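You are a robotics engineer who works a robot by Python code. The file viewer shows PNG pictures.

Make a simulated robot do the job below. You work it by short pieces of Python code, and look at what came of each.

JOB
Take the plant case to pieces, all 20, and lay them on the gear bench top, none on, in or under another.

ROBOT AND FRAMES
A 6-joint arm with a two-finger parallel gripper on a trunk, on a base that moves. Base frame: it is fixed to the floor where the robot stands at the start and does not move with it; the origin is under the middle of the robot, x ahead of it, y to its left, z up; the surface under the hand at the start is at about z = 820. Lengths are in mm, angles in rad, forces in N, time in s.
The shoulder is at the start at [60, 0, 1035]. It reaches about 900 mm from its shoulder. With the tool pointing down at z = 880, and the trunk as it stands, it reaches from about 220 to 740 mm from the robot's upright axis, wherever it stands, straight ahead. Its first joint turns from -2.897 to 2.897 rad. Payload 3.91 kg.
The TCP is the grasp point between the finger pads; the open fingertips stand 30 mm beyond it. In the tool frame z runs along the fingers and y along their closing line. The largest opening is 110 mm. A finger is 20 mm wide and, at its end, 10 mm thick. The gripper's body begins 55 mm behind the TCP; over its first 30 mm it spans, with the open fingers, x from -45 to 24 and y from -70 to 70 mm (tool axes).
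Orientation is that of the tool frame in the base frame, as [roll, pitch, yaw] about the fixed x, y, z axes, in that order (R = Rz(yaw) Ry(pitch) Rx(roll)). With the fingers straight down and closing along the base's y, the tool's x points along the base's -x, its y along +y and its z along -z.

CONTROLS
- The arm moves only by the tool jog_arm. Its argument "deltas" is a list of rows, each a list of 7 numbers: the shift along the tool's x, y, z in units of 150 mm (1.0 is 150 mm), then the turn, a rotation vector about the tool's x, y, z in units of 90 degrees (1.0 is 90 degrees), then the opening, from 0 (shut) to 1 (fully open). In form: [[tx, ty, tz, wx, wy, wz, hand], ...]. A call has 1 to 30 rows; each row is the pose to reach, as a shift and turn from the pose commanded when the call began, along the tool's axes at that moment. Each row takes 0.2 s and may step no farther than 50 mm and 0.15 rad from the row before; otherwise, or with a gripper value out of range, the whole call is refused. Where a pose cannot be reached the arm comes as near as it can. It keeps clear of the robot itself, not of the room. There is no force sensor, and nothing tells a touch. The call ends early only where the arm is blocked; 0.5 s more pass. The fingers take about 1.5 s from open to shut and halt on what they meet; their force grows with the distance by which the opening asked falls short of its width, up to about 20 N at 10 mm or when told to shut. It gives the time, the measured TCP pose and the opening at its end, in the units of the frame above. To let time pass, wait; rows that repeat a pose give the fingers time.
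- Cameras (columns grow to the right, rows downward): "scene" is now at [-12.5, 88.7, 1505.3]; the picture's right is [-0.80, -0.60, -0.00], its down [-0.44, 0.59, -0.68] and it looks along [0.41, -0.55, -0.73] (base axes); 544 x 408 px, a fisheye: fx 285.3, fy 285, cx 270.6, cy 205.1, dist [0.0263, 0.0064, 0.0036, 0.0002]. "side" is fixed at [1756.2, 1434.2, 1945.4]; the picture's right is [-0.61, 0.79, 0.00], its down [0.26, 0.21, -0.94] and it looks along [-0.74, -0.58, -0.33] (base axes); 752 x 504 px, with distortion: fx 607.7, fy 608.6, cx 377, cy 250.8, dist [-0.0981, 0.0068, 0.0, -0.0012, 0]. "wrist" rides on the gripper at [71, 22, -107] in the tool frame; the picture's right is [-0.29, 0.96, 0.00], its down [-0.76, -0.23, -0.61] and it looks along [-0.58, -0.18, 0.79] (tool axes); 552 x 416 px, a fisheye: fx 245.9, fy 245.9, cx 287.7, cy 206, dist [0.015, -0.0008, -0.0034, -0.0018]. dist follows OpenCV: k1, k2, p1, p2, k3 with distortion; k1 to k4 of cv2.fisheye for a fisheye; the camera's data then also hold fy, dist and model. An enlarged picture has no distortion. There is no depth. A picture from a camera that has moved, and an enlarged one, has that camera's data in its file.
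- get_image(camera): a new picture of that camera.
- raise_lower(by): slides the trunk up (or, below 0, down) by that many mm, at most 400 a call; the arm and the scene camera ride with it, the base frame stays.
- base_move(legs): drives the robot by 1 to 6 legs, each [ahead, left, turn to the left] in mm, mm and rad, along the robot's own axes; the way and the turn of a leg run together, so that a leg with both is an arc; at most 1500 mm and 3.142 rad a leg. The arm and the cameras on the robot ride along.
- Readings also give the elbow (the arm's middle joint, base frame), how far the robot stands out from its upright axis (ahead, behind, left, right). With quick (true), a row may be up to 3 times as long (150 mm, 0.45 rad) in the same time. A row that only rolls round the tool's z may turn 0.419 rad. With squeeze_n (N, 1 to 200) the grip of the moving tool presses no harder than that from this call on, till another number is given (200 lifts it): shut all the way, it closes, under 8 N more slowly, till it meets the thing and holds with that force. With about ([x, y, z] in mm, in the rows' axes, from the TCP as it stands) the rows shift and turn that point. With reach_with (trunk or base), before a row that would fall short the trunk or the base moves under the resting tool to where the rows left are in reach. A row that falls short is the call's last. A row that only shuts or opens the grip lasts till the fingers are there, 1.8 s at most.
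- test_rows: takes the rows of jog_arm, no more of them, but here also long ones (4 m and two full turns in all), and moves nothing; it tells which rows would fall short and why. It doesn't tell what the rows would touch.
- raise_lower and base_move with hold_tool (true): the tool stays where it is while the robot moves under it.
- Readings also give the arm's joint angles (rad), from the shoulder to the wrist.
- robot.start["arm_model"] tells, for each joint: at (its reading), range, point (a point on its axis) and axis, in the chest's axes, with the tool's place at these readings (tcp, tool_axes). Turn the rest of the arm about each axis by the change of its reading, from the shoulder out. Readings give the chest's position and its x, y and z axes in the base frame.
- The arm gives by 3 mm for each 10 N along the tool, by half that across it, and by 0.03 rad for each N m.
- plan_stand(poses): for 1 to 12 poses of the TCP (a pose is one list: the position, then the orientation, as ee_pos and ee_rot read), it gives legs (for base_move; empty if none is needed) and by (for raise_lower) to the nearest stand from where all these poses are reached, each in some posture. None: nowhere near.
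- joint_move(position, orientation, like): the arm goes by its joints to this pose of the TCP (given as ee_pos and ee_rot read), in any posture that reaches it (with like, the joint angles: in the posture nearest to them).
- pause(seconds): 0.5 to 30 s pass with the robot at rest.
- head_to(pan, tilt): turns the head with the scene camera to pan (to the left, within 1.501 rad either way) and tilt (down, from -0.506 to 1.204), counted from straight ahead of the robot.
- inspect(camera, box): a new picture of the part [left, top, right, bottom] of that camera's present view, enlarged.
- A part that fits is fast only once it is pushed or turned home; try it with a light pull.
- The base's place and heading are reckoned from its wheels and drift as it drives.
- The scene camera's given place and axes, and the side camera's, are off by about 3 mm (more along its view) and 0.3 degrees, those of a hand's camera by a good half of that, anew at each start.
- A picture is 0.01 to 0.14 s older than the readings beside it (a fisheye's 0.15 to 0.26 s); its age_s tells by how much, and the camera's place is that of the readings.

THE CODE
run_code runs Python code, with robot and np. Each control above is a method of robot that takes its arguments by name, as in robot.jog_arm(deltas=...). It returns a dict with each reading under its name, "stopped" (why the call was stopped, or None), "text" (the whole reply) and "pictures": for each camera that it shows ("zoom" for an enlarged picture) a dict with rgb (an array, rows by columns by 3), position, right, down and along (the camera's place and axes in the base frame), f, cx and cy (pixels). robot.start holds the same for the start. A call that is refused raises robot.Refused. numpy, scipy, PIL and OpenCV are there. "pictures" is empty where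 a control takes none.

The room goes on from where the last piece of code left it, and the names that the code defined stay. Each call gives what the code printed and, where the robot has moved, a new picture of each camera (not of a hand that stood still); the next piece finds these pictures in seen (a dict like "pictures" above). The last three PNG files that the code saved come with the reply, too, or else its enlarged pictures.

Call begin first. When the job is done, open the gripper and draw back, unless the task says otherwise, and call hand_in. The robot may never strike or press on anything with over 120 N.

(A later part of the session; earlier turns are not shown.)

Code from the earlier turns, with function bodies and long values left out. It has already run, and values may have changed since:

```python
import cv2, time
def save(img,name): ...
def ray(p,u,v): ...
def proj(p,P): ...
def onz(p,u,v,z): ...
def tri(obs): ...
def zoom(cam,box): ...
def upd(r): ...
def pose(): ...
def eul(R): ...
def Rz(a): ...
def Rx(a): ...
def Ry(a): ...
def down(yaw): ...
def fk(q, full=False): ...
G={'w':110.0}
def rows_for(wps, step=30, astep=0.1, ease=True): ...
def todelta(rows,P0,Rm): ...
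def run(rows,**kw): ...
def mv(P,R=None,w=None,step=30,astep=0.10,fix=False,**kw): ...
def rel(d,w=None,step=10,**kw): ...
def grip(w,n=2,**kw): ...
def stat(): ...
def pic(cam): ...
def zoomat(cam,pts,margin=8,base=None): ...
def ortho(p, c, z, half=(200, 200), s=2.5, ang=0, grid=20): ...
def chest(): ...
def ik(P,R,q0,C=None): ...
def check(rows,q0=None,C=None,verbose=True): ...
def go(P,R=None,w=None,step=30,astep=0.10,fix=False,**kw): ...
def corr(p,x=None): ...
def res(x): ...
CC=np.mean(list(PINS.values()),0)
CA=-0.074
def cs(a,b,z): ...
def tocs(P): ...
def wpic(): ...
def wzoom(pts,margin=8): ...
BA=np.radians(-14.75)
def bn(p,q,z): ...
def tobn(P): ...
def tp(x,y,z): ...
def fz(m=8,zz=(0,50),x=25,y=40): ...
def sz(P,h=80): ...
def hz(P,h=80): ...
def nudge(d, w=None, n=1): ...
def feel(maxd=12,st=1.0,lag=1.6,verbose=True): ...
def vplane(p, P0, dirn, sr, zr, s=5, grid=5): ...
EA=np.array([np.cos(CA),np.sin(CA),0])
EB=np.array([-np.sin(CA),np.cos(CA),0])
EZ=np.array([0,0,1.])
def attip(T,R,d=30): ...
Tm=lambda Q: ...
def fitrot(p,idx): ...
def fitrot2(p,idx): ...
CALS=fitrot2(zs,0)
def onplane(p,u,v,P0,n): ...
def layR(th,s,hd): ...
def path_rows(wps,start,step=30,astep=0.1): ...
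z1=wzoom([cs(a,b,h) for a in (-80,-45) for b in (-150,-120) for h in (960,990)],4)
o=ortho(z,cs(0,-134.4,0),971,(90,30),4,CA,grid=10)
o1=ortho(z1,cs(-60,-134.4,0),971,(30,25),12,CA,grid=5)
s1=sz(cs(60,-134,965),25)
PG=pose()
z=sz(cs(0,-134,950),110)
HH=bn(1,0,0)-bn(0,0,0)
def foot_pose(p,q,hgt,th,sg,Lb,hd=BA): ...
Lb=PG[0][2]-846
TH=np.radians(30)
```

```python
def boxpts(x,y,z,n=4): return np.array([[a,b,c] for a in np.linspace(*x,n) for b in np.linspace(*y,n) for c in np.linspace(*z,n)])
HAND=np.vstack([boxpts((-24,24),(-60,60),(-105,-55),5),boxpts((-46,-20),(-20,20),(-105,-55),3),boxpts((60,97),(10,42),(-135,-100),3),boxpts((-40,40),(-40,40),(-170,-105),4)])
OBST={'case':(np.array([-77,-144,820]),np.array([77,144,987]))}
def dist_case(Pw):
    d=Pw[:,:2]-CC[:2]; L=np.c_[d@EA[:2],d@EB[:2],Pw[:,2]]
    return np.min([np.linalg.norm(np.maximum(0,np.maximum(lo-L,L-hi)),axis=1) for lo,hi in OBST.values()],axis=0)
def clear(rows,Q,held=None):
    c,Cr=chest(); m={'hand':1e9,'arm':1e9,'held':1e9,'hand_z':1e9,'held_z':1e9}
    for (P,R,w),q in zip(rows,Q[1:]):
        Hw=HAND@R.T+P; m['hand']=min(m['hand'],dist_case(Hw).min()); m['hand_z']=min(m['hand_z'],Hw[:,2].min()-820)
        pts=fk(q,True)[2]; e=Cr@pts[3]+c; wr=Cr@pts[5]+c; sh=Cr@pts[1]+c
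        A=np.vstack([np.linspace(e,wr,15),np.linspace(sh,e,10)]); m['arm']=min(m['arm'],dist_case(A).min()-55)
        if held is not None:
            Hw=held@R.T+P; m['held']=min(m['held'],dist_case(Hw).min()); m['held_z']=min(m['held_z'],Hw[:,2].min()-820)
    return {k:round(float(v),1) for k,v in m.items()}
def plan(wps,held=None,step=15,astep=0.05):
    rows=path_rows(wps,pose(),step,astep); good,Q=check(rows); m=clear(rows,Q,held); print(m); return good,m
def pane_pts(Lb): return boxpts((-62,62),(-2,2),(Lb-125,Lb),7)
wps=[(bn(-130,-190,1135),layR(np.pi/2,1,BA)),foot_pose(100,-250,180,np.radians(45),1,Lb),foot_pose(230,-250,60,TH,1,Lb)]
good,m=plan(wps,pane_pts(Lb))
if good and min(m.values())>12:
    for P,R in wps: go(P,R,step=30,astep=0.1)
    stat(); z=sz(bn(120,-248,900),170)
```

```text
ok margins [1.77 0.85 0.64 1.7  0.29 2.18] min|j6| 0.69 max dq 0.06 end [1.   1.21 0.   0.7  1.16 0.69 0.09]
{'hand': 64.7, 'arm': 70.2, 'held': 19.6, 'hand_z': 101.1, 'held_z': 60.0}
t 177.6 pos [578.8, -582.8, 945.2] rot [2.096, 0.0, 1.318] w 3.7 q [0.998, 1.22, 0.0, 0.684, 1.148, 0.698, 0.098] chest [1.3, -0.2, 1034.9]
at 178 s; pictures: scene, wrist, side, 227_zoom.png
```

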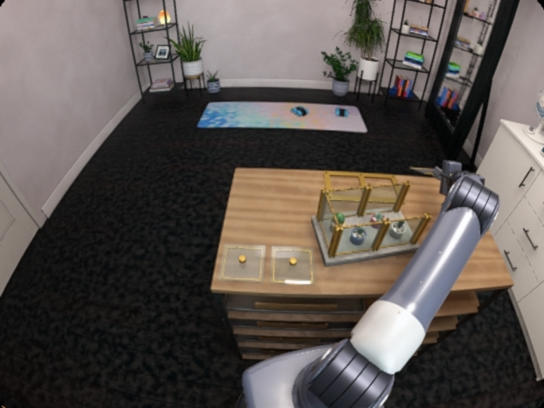

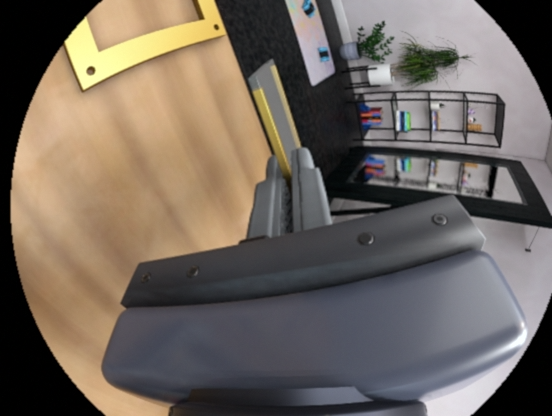

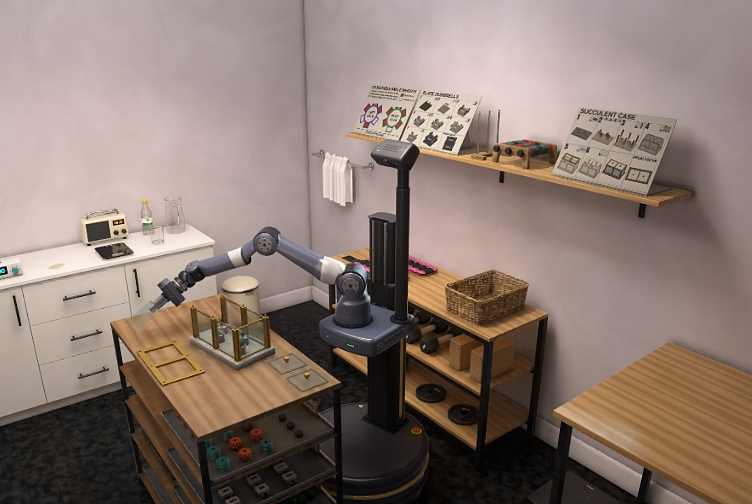

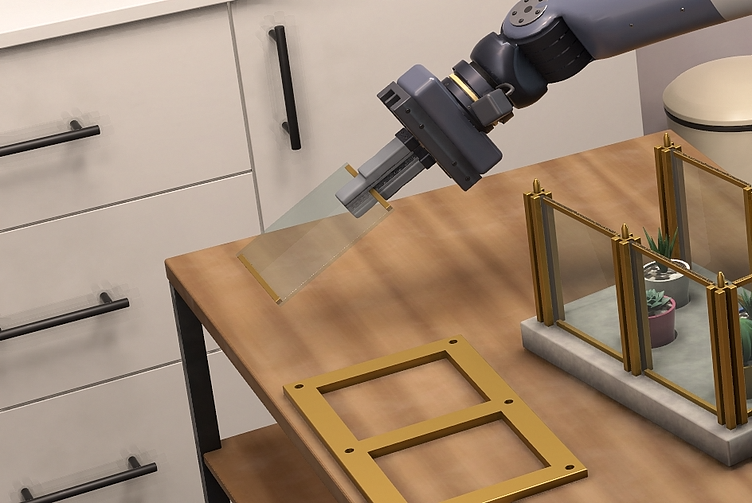

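```python
def overlay(p,polys,scale=1):
    im=np.ascontiguousarray(p['rgb']).copy()
    for poly in polys:
        for u,v in proj(p,poly): cv2.circle(im,(int(round(u)),int(round(v))),2,(255,0,0),-1)
    return im
def pane_c(): return [tp(x,y,zz) for x in (-61.5,61.5) for y in (0,) for zz in (Lb-125,Lb)]
go(*foot_pose(230,-250,12,TH,1,Lb),step=12)
go(*foot_pose(230,-250,1,TH,1,Lb),step=3); stat(); print(tobn(tp(0,-2,Lb)))
robot.pause(seconds=0.5)
z=corr(sz(bn(170,-248,860),80),CALS)
w=wzoom(pane_c()[1::2]+[tp(0,0,0)],15)
save(np.hstack([cv2.resize(overlay(z,[pane_c()]),(825,552)),overlay(w,[pane_c()])]),'o.png')
```

```text
t 180.6 pos [577.8, -582.7, 887.7] rot [2.093, -0.001, 1.317] w 3.7 q [0.998, 1.314, 0.0, 0.681, 1.257, 0.665, -0.038] chest [1.4, -0.2, 1034.9]
[ 230.12 -249.68  822.27]
at 181 s; pictures: scene, wrist, side, o.png
```

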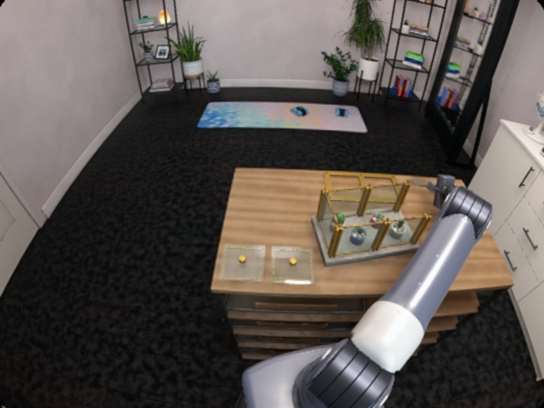

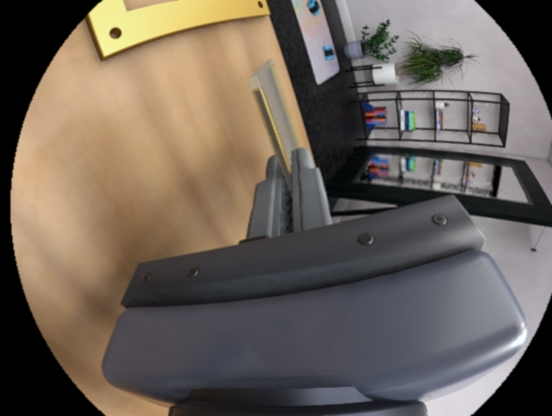

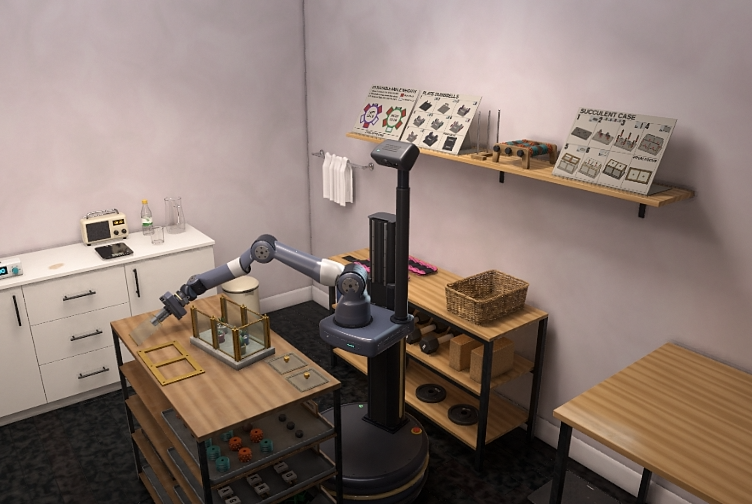

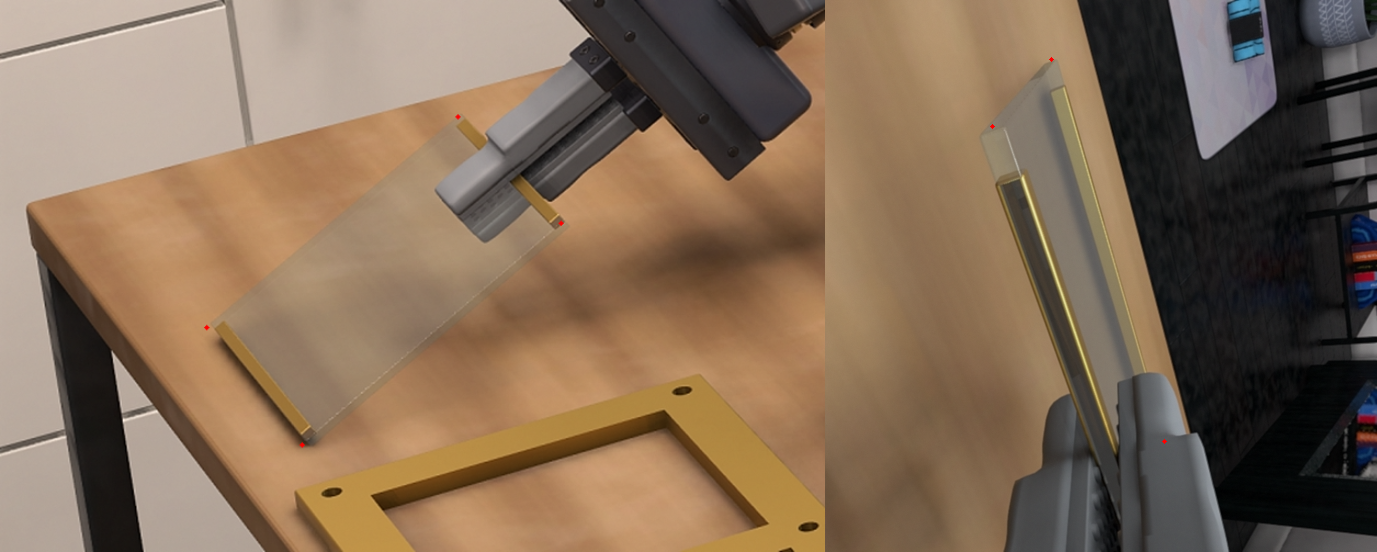

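```python
nudge([0,0,-3],n=2); stat(); print(tobn(tp(0,-2,Lb)))
def slowopen(w0,w1,n):
    r=upd(robot.jog_arm(deltas=[[0,0,0,0,0,0,float(w)/110] for w in np.linspace(w0,w1,n)])); G['w']=w1; return r['width']
print(slowopen(7,50,12)); upd(robot.pause(seconds=0.5)); stat()
z=sz(bn(170,-248,860),80)
w=fz(8,(0,130),62,40)
```

```text
t 181.8 pos [576.6, -582.6, 884.1] rot [2.092, 0.0, 1.314] w 3.7 q [1.0, 1.318, 0.0, 0.684, 1.267, 0.663, -0.051] chest [1.4, -0.2, 1034.9]
[ 229.   -250.29  818.78]
49.6
t 185.5 pos [576.7, -582.6, 884.4] rot [2.096, 0.0, 1.314] w 49.6 q [0.998, 1.318, 0.0, 0.681, 1.257, 0.663, -0.04] chest [1.3, -0.2, 1034.9]
at 186 s; pictures: scene, wrist, side, 239_zoom.png, 241_zoom.png
```

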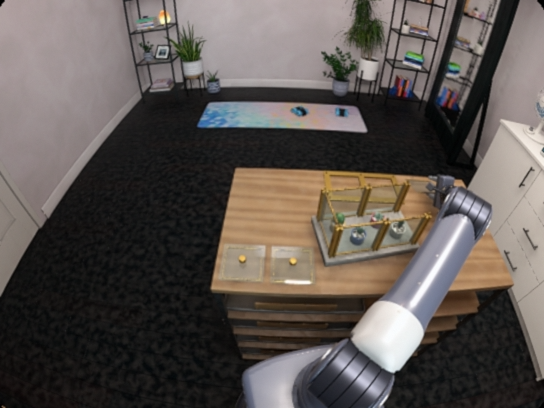

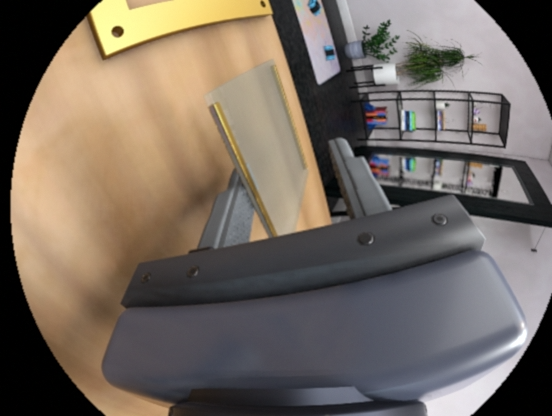

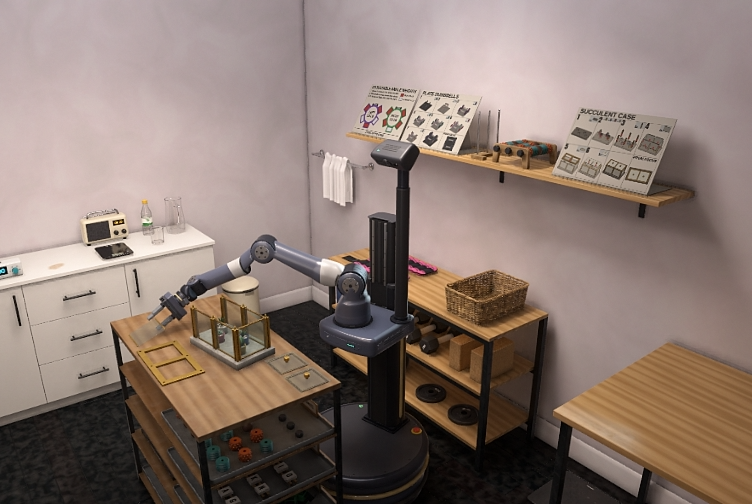

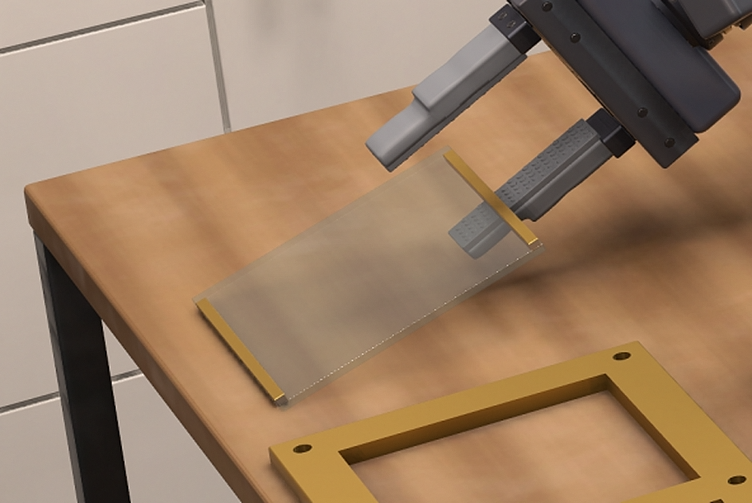

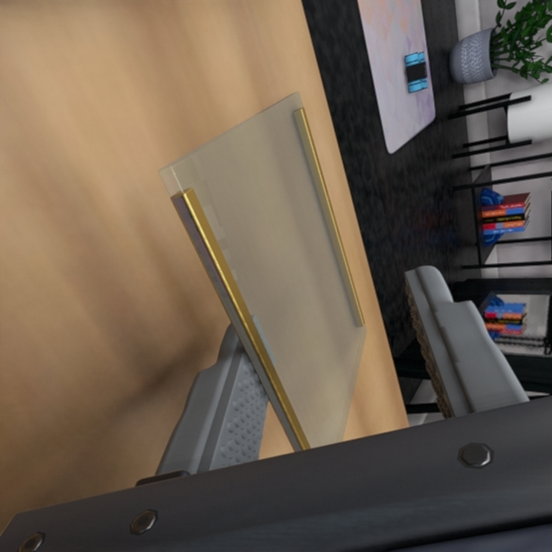

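```python
def Cpose(Cpt,th,sg,w,hd=BA):
    R=layR(th,sg,hd); n=R[:,1]*sg
    return Cpt-30*R[:,2]+(w/2+10)*n,R
def lower_rows(sg,d0,th1=np.radians(60),hend=2.0,n=14,hd=BA):
    P,R=pose(); w=G['w']; nn=R[:,1]*sg; h=np.array([np.cos(hd),np.sin(hd),0])
    C0=P+30*R[:,2]-(w/2+10)*nn; E0=C0+10*nn-d0*R[:,2]; th0=np.arcsin(-R[2,2])
    B=E0+h*np.sqrt(124**2-(E0[2]-820)**2); rows=[]
    for s_ in np.linspace(0,1,n+1)[1:]:
        th=th0+(th1-th0)*s_; Rr=layR(th,sg,hd); off=10*Rr[:,1]*sg-d0*Rr[:,2]
        hC=(C0[2]-820)*(1-s_)+hend*s_; hE=hC+off[2]
        E=B-h*np.sqrt(124**2-hE**2); E[2]=820+hE
        rows.append((*Cpose(E-off,th,sg,w,hd),w))
    return rows
rows=lower_rows(1,23)
good,Q=check(rows); print(clear(rows,Q))
if good:
    run(rows); stat(); print(tobn(tp(0,-35,30)))
    z=sz(bn(170,-248,850),70)
    nudge(-HH*10,n=8); print(tobn(tp(0,-35,30)))
    z=sz(bn(170,-248,850),70)
```

```text
BAD margins [ 1.86  0.47 -0.09  1.61  0.8   2.15] min|j6| 0.66 max dq 0.16 end [ 0.92  1.59  0.   -0.06  0.34  1.2   0.85]
{'hand': 57.6, 'arm': 13.1, 'held': 1000000000.0, 'hand_z': 42.0, 'held_z': 1000000000.0}
at 186 s; pictures: none, as the robot has not moved
```

```python
for t in (45,48,52,55):
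    rows=lower_rows(1,23,np.radians(t)); good,Q=check(rows); print(t,clear(rows,Q))
```

```text
ok margins [1.86 0.69 0.46 1.61 1.23 2.54] min|j6| 0.66 max dq 0.04 end [0.97 1.37 0.   0.49 0.72 0.77 0.47]
45 {'hand': 57.2, 'arm': 34.3, 'held': 1000000000.0, 'hand_z': 40.4, 'held_z': 1000000000.0}
ok margins [1.86 0.67 0.39 1.61 1.18 2.45] min|j6| 0.66 max dq 0.05 end [0.96 1.39 0.   0.43 0.63 0.83 0.56]
48 {'hand': 57.3, 'arm': 34.5, 'held': 1000000000.0, 'hand_z': 40.8, 'held_z': 1000000000.0}
ok margins [1.86 0.64 0.29 1.61 1.09 2.34] min|j6| 0.66 max dq 0.06 end [0.95 1.42 0.   0.33 0.52 0.91 0.66]
52 {'hand': 57.4, 'arm': 34.7, 'held': 1000000000.0, 'hand_z': 41.2, 'held_z': 1000000000.0}
ok margins [1.86 0.6  0.2  1.61 1.01 2.27] min|j6| 0.66 max dq 0.07 end [0.94 1.46 0.   0.23 0.44 1.   0.73]
55 {'hand': 57.5, 'arm': 33.2, 'held': 1000000000.0, 'hand_z': 41.5, 'held_z': 1000000000.0}
at 186 s; pictures: none, as the robot has not moved
```

```python
rows=lower_rows(1,23,np.radians(50))
run(rows); stat(); print(tobn(tp(0,-35,30)))
z=sz(bn(170,-248,850),70)
nudge(-HH*10,n=8); print(tobn(tp(0,-35,30)))
z=sz(bn(170,-248,850),70)
```

```text
t 188.7 pos [583.8, -584.4, 868.4] rot [2.441, 0.003, 1.318] w 49.6 q [0.949, 1.405, 0.0, 0.375, 0.569, 0.867, 0.611] chest [1.5, -0.3, 1034.9]
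[ 119.26 -250.43  822.9 ]
[ 108.54 -249.45  820.99]
at 191 s; pictures: scene, wrist, side, 244_zoom.png, 246_zoom.png
```

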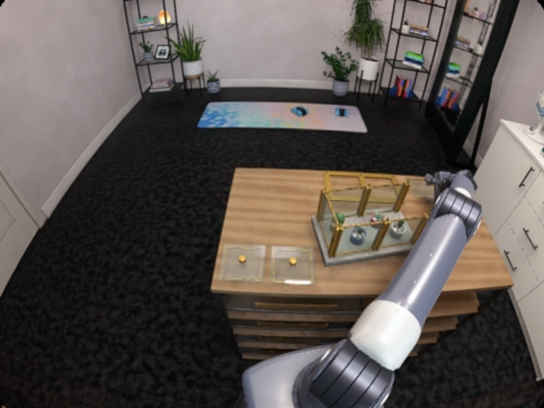

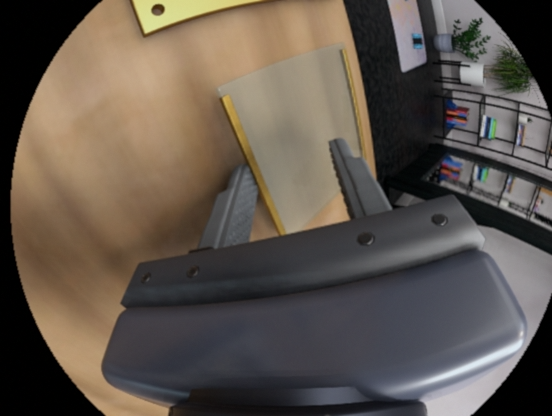

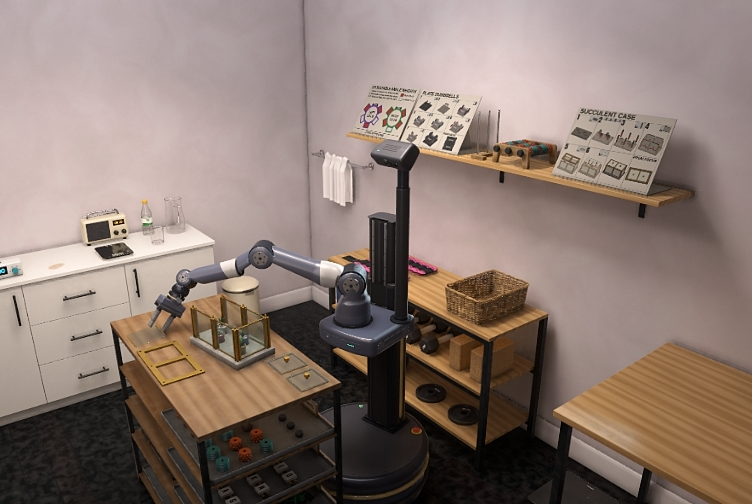

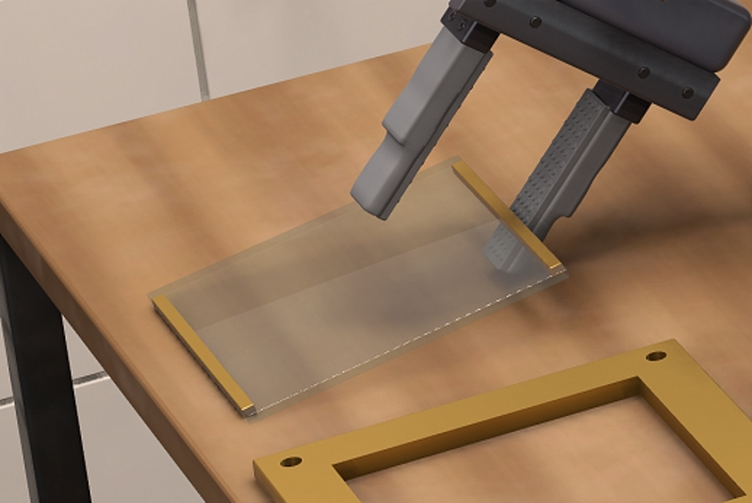

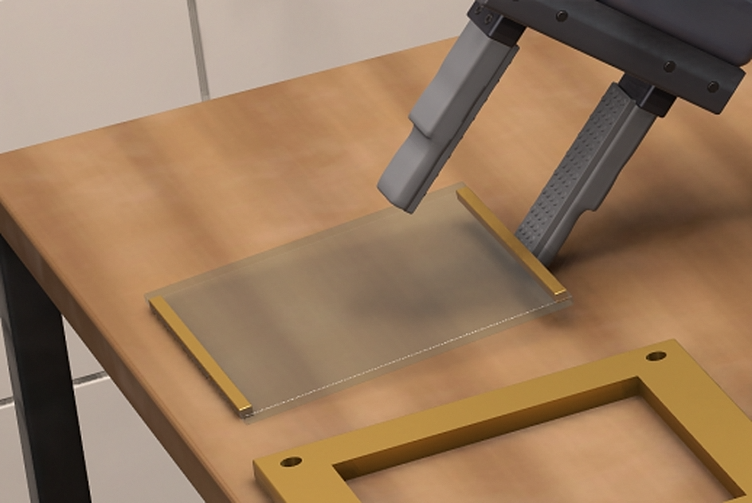

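```python
nudge(-HH*8,n=10); nudge(-HH*12,n=4)
z=sz(bn(170,-248,850),70)
wps=[(pose()[0]-HH*45+EZ*50,pose()[1]),(bn(20,-240,1030),layR(np.radians(50),1,BA)),(bn(-110,-150,1080),layR(np.pi/2,1,BA))]
good,m=plan(wps)
if good and min(m.values())>12:
    for P,R in wps: go(P,R,step=35,astep=0.12)
```

```text
ok margins [1.81 0.76 0.55 2.18 0.51 2.1 ] min|j6| 0.79 max dq 0.06 end [ 0.93  0.66  0.    0.98 -0.    1.49  0.9 ]
{'hand': 55.7, 'arm': 58.8, 'held': 1000000000.0, 'hand_z': 61.0, 'held_z': 1000000000.0}
at 199 s; pictures: scene, wrist, side, 250_zoom.png
```

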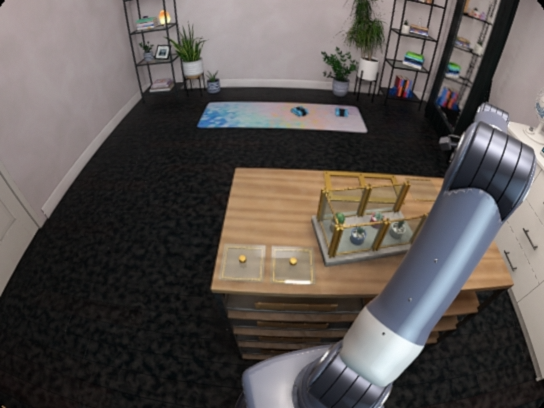

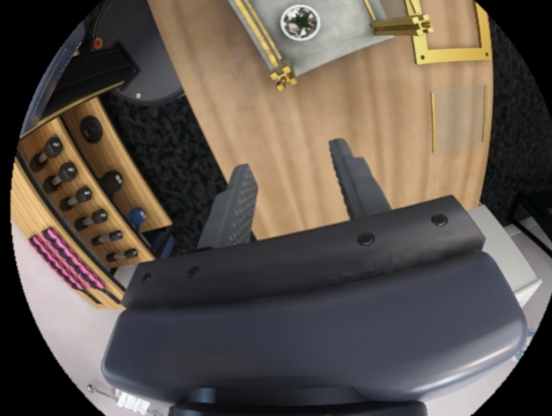

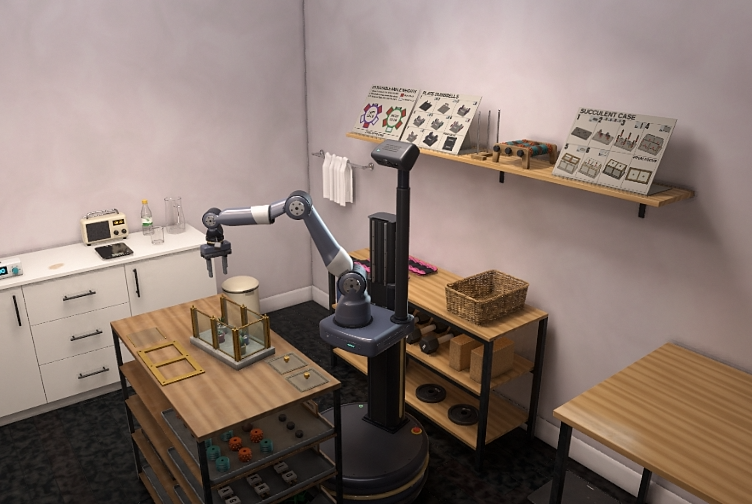

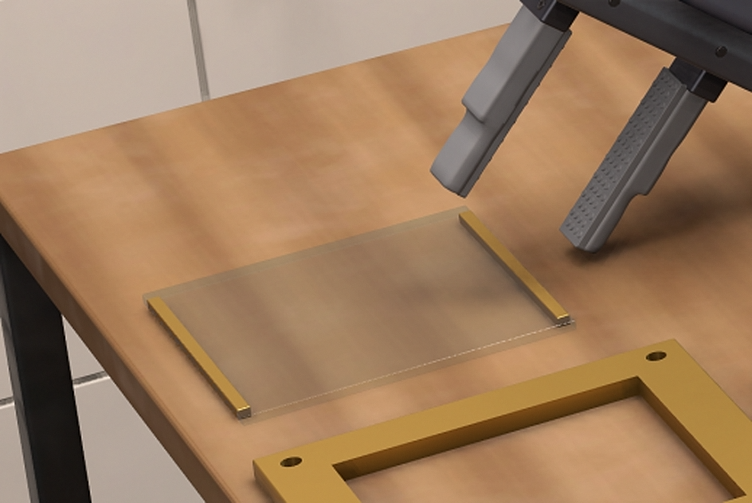

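```python
def look_pane(a,b,yaw):
    go(cs(a,b,1070),down(yaw),w=26,step=40,astep=0.14)
    go(cs(a,b,1030),down(yaw),step=20,fix=True); robot.pause(seconds=0.5)
    z=wzoom([tp(x,y,59) for x in (-80,80) for y in (-20,20)],6)
    save(ortho(z,cs(a,b,0),971,(90,30),5,yaw,grid=10),'look.png')
look_pane(67.2,-67.2,CA-np.pi/2)
```

```text
at 204 s; pictures: scene, wrist, side, look.png
```

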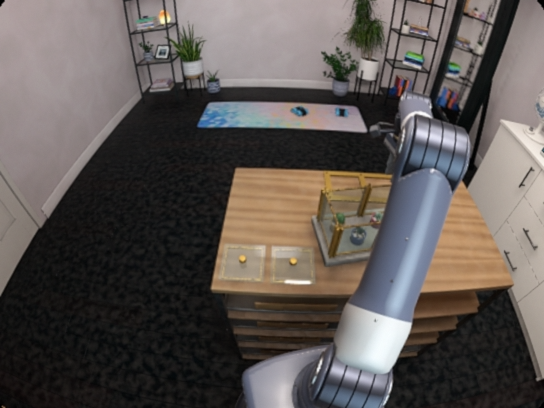

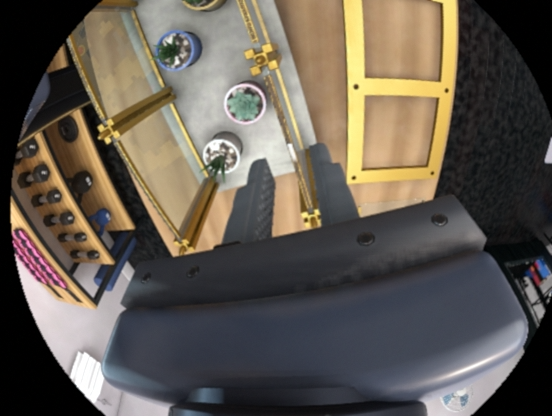

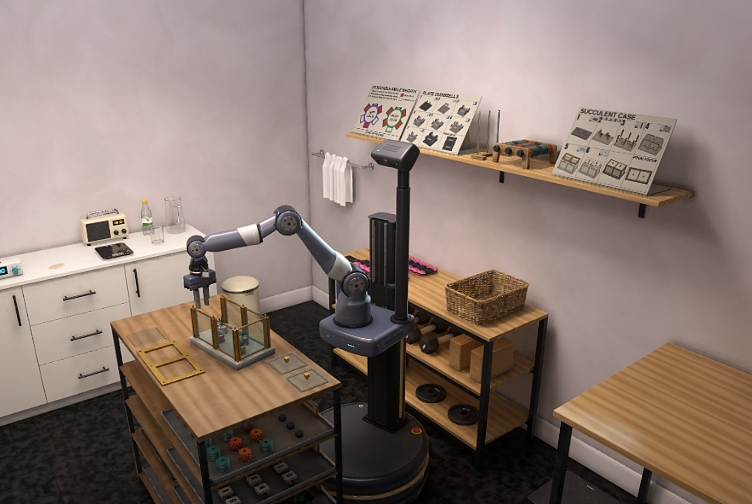

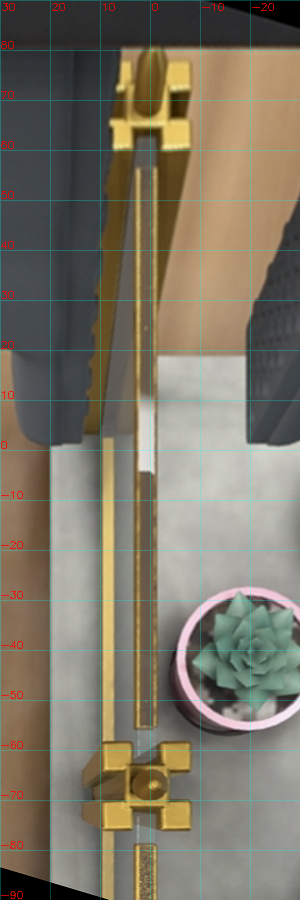

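```python
def pick_pane(a,b,yaw):
    global Lb,PG
    go(cs(a,b,977),down(yaw),w=24,step=12,fix=True)
    w=grip(0,3,squeeze_n=15); PG=pose(); Lb=PG[0][2]-847; print('w',w,'Lb',Lb,tocs(PG[0]))
    if not 2<w<6: raise RuntimeError('grip?')
    nudge([0,0,20],n=6); print(tocs(pose()[0]))
    nudge([0,0,60],n=10); print(tocs(pose()[0])); sz(cs(a,b,950),110)
    nudge([0,0,85],n=12); print(tocs(pose()[0])); sz(cs(a,b,980),150)
pick_pane(68,-67.5,CA-np.pi/2)
def lay_wps(p,q,sg,via):
    return via+[foot_pose(p,q,60,TH,sg,Lb)]
wps=[(bn(-90,-160,1140),layR(np.radians(80),1,BA)),foot_pose(0,-380,170,np.radians(40),1,Lb),foot_pose(55,-402,60,TH,1,Lb)]
good,m=plan(wps,pane_pts(Lb))
```

```text
w 3.2 Lb 130.39999999999998 [ 68.5  -66.45 977.4 ]
[ 68.86 -67.32 998.5 ]
[  68.26  -67.27 1058.8 ]
[  68.1   -67.88 1143.7 ]
ok margins [1.49 0.79 0.51 1.74 0.22 1.96] min|j6| 1.03 max dq 0.05 end [ 1.36  1.27  0.    0.59  1.12  1.03 -0.03]
{'hand': 190.0, 'arm': 215.2, 'held': 21.4, 'hand_z': 102.5, 'held_z': 60.0}
at 215 s; pictures: scene, wrist, side, 269_zoom.png, 271_zoom.png
```

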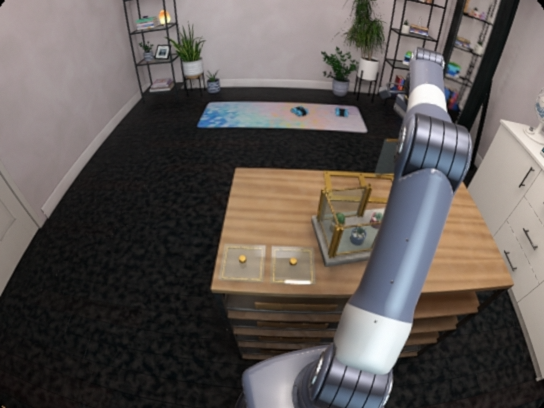

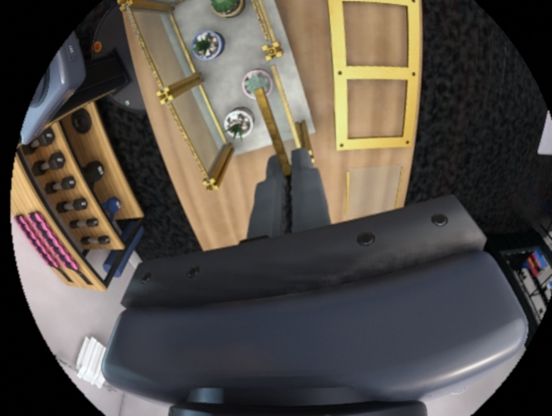

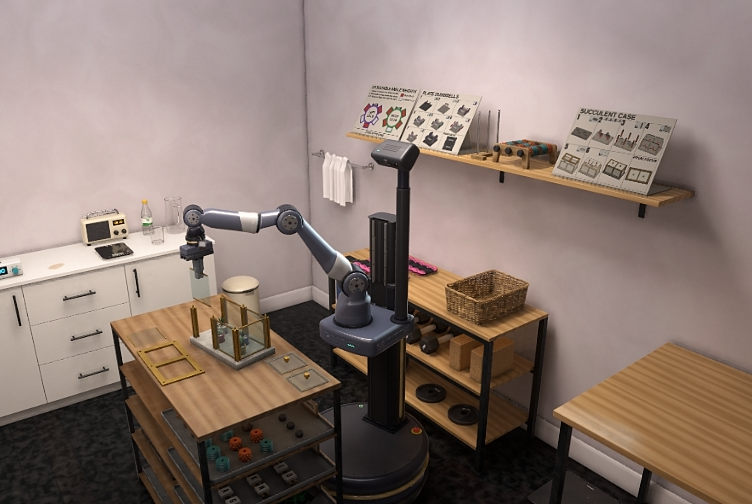

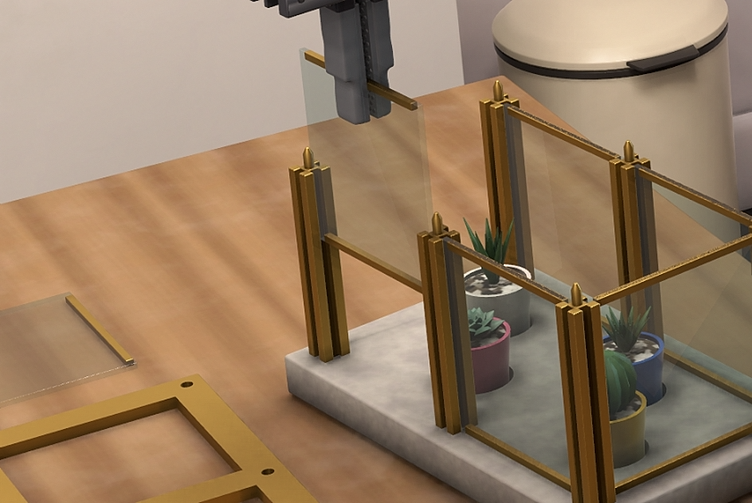

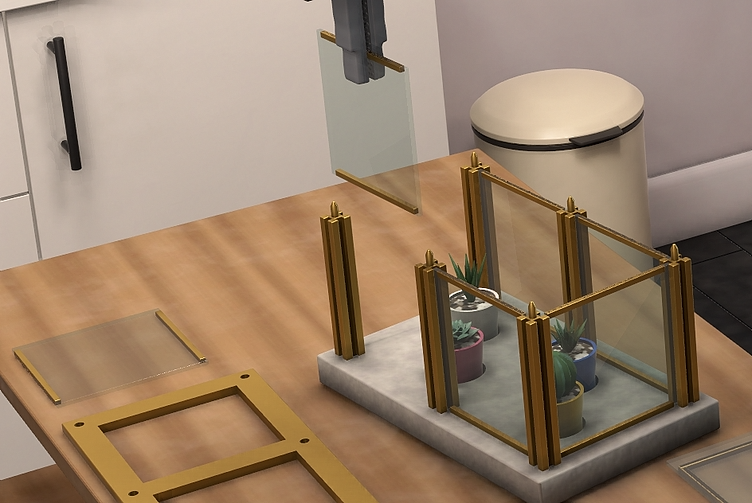

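```python
def lay_pane(p,q,sg,hd=BA):
    h=np.array([np.cos(hd),np.sin(hd),0])
    go(*foot_pose(p,q,12,TH,sg,Lb,hd),step=12)
    go(*foot_pose(p,q,2,TH,sg,Lb,hd),step=3)
    f=tp(0,-2*sg,Lb); nudge([0,0,819.5-f[2]],n=2); print('foot',tobn(tp(0,-2*sg,Lb)))
    slowopen(7,50,12); upd(robot.pause(seconds=0.5))
    d0=30-(Lb-124)-2
    for t in (62,58,54,50,46):
        rows=lower_rows(sg,d0,np.radians(t),hd=hd); good,Q=check(rows,verbose=False); m=clear(rows,Q)
        if good and Q[:,3].min()>0.3 and min(m.values())>10: break
    else: raise RuntimeError('no finish')
    print(t,m); run(rows); c=tp(0,-35*sg,30); print('tip',tobn(c))
    if c[2]>822.5: nudge([0,0,821.5-c[2]])
    sz(bn(p-60,q,850),75)
    nudge(-h*20,n=20); nudge(-h*10,n=4); print('tip',tobn(tp(0,-35*sg,30)))
    sz(bn(p-60,q,850),75)
    go(pose()[0]-h*25+EZ*50,step=20)
for P,R in wps: go(P,R,step=30,astep=0.1)
lay_pane(55,-402,1)
```

```text
foot [  54.52 -402.63  819.95]
BAD margins [1.5  0.53 0.02 1.69 0.71 2.48] min|j6| 0.99 max dq 0.09 end [1.25 1.53 0.   0.05 0.42 1.3  0.52]
50 {'hand': 188.3, 'arm': 173.3, 'held': 1000000000.0, 'hand_z': 40.2, 'held_z': 1000000000.0}
tip [ -59.25 -403.01  824.61]
tip [ -88.81 -401.66  819.9 ]
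at 241 s; pictures: scene, wrist, side, 283_zoom.png, 286_zoom.png
```

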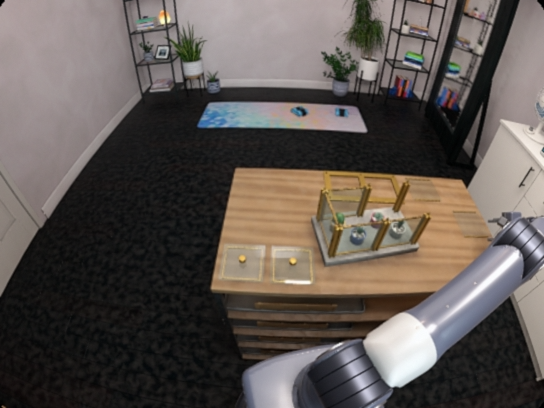

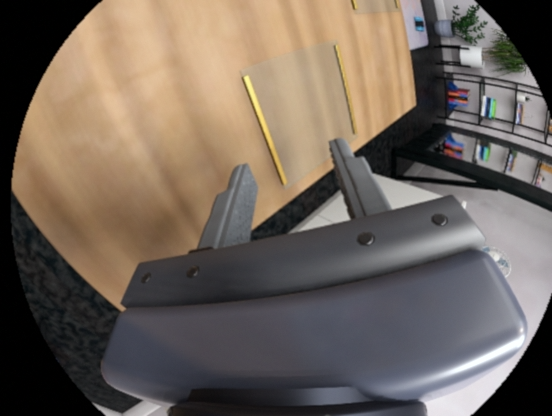

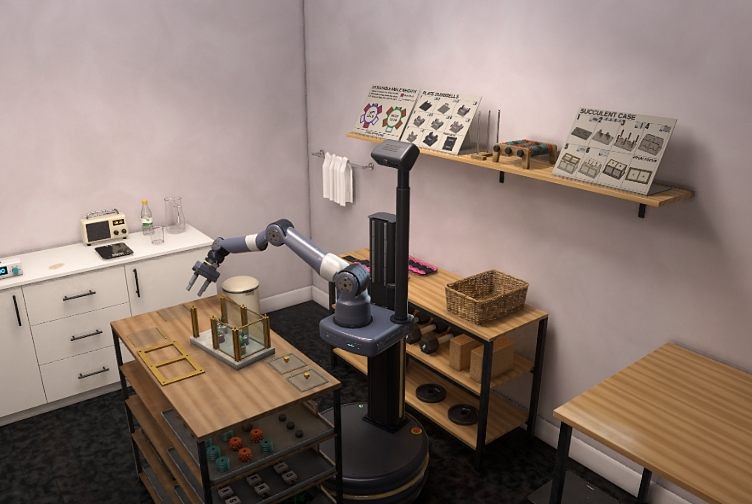

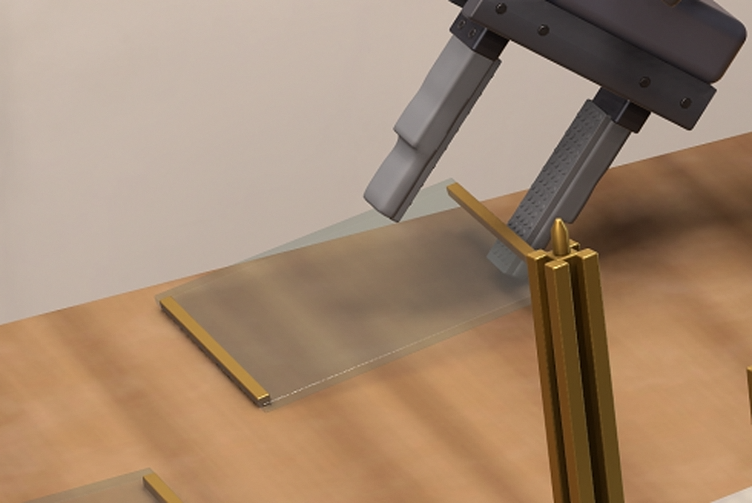

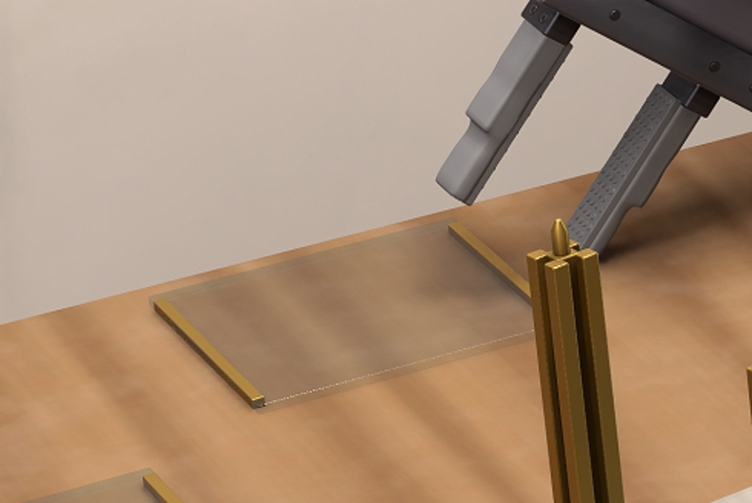

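```python
def doplan(wps,held=None,step=35,astep=0.12,mn=12):
    good,m=plan(wps,held)
    if not(good and min(m.values())>mn): raise RuntimeError('plan refused')
    for P,R in wps: go(P,R,step=step,astep=astep)
def back_from_right():
    P,R=pose(); t=tobn(P)
    doplan([(bn(min(t[0],-40),t[1]+30,1030),R),(bn(-140,-150,1080),layR(np.pi/2,1,BA))])
back_from_right()
look_pane(-67.2,-67.2,CA-np.pi/2)
```

```text
ok margins [1.5  0.83 0.56 2.15 0.55 2.14] min|j6| 1.08 max dq 0.05 end [ 0.96  0.59  0.    1.09 -0.    1.46  0.87]
{'hand': 147.8, 'arm': 229.9, 'held': 1000000000.0, 'hand_z': 112.7, 'held_z': 1000000000.0}
at 250 s; pictures: scene, wrist, side, look.png
```

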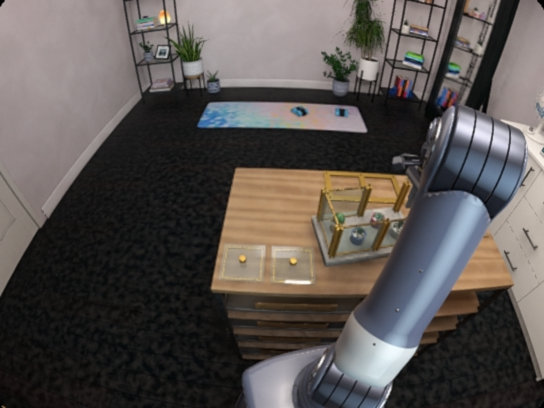

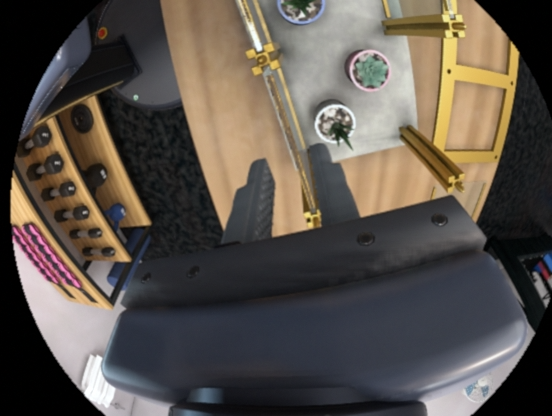

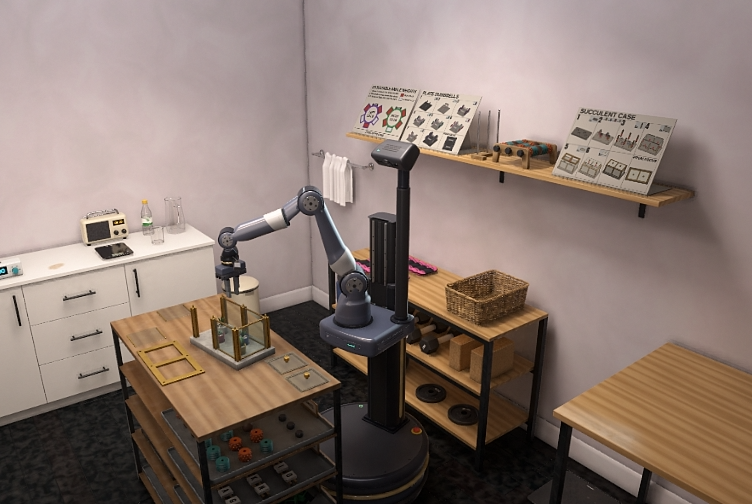

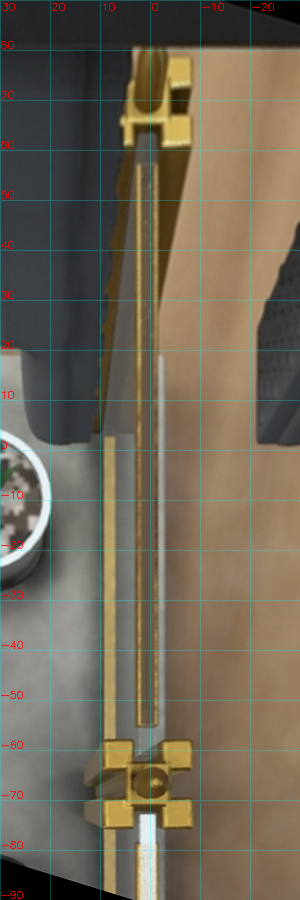

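```python
pick_pane(-66.6,-67.7,CA-np.pi/2)
doplan([(bn(-130,-190,1140),layR(np.radians(80),1,BA)),foot_pose(20,-255,200,np.radians(45),1,Lb),foot_pose(72,-255,60,TH,1,Lb)],pane_pts(Lb),30,0.1)
rows=path_rows([foot_pose(72,-255,0,TH,1,Lb),Cpose(bn(-40,-255,822),np.radians(60),1,50),Cpose(bn(-75,-255,822),np.radians(60),1,50)],pose(),10,0.05)
good,Q=check(rows); print(clear(rows,Q))
```

```text
w 3.8 Lb 127.70000000000005 [-67.23 -68.39 974.7 ]
[-65.55 -68.06 997.1 ]
[ -66.53  -68.43 1056.7 ]
[ -66.34  -66.92 1141.8 ]
ok margins [1.66 1.1  0.87 1.45 0.43 2.11] min|j6| 0.79 max dq 0.07 end [ 1.21  0.96  0.    1.23  1.41  0.79 -0.38]
{'hand': 44.3, 'arm': 126.9, 'held': 26.5, 'hand_z': 101.1, 'held_z': 60.0}
ok margins [1.66 0.96 0.93 1.34 1.22 2.47] min|j6| 0.69 max dq 0.1 end [1.13 1.04 0.   1.08 0.59 0.75 0.31]
{'hand': 40.3, 'arm': 86.8, 'held': 1000000000.0, 'hand_z': 41.1, 'held_z': 1000000000.0}
at 268 s; pictures: scene, wrist, side, 305_zoom.png, 307_zoom.png
```

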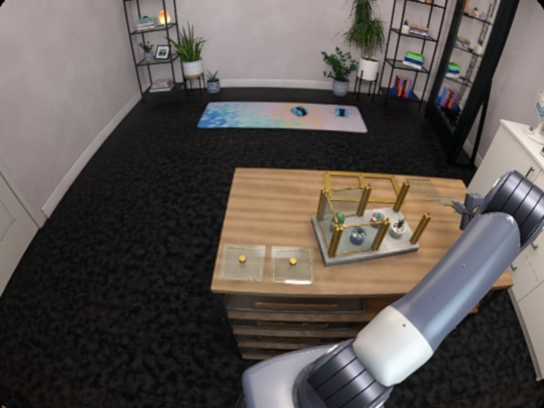

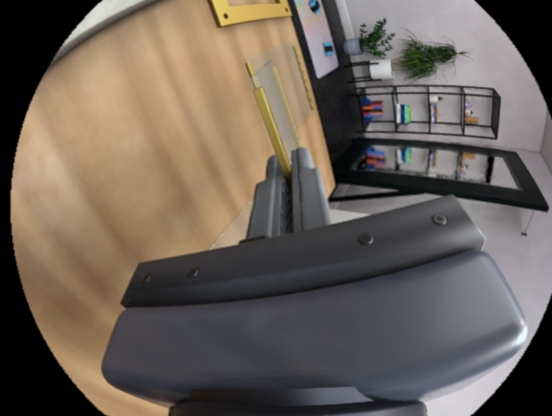

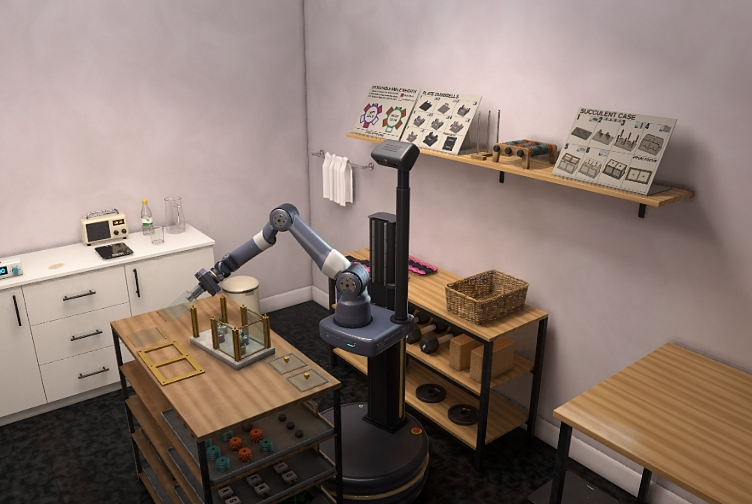

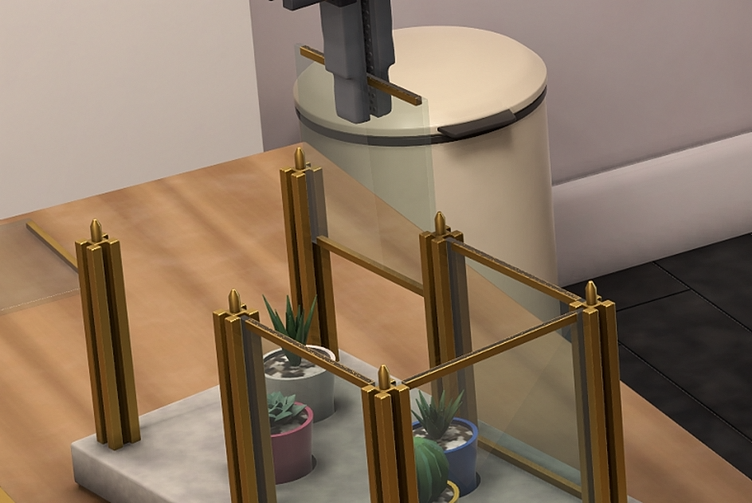

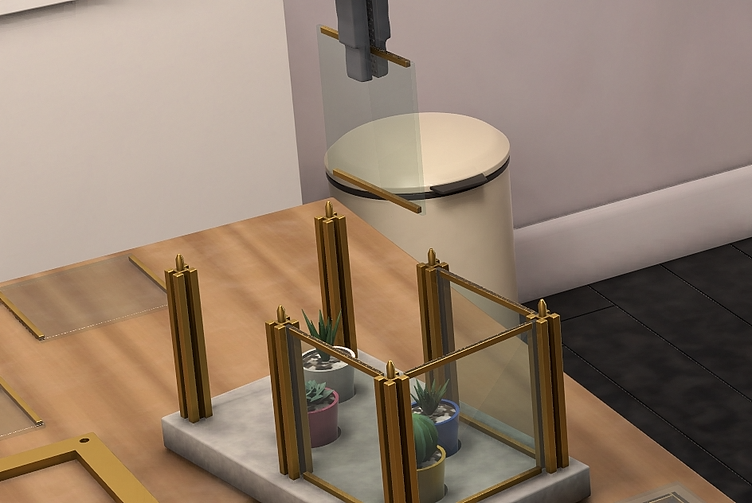

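```python
lay_pane(72,-249,1)
back_from_right()
look_pane(67.2,67.2,CA-np.pi/2)
```

```text
foot [  72.54 -248.96  819.45]
62 {'hand': 34.8, 'arm': 84.2, 'held': 1000000000.0, 'hand_z': 43.2, 'held_z': 1000000000.0}
tip [ -45.95 -250.95  822.03]
tip [ -75.75 -249.69  820.93]
ok margins [1.71 1.14 1.05 2.34 0.55 2.14] min|j6| 0.83 max dq 0.06 end [ 0.96  0.6   0.    1.09 -0.    1.46  0.86]
{'hand': 47.7, 'arm': 135.0, 'held': 1000000000.0, 'hand_z': 129.0, 'held_z': 1000000000.0}
at 296 s; pictures: scene, wrist, side, look.png
```

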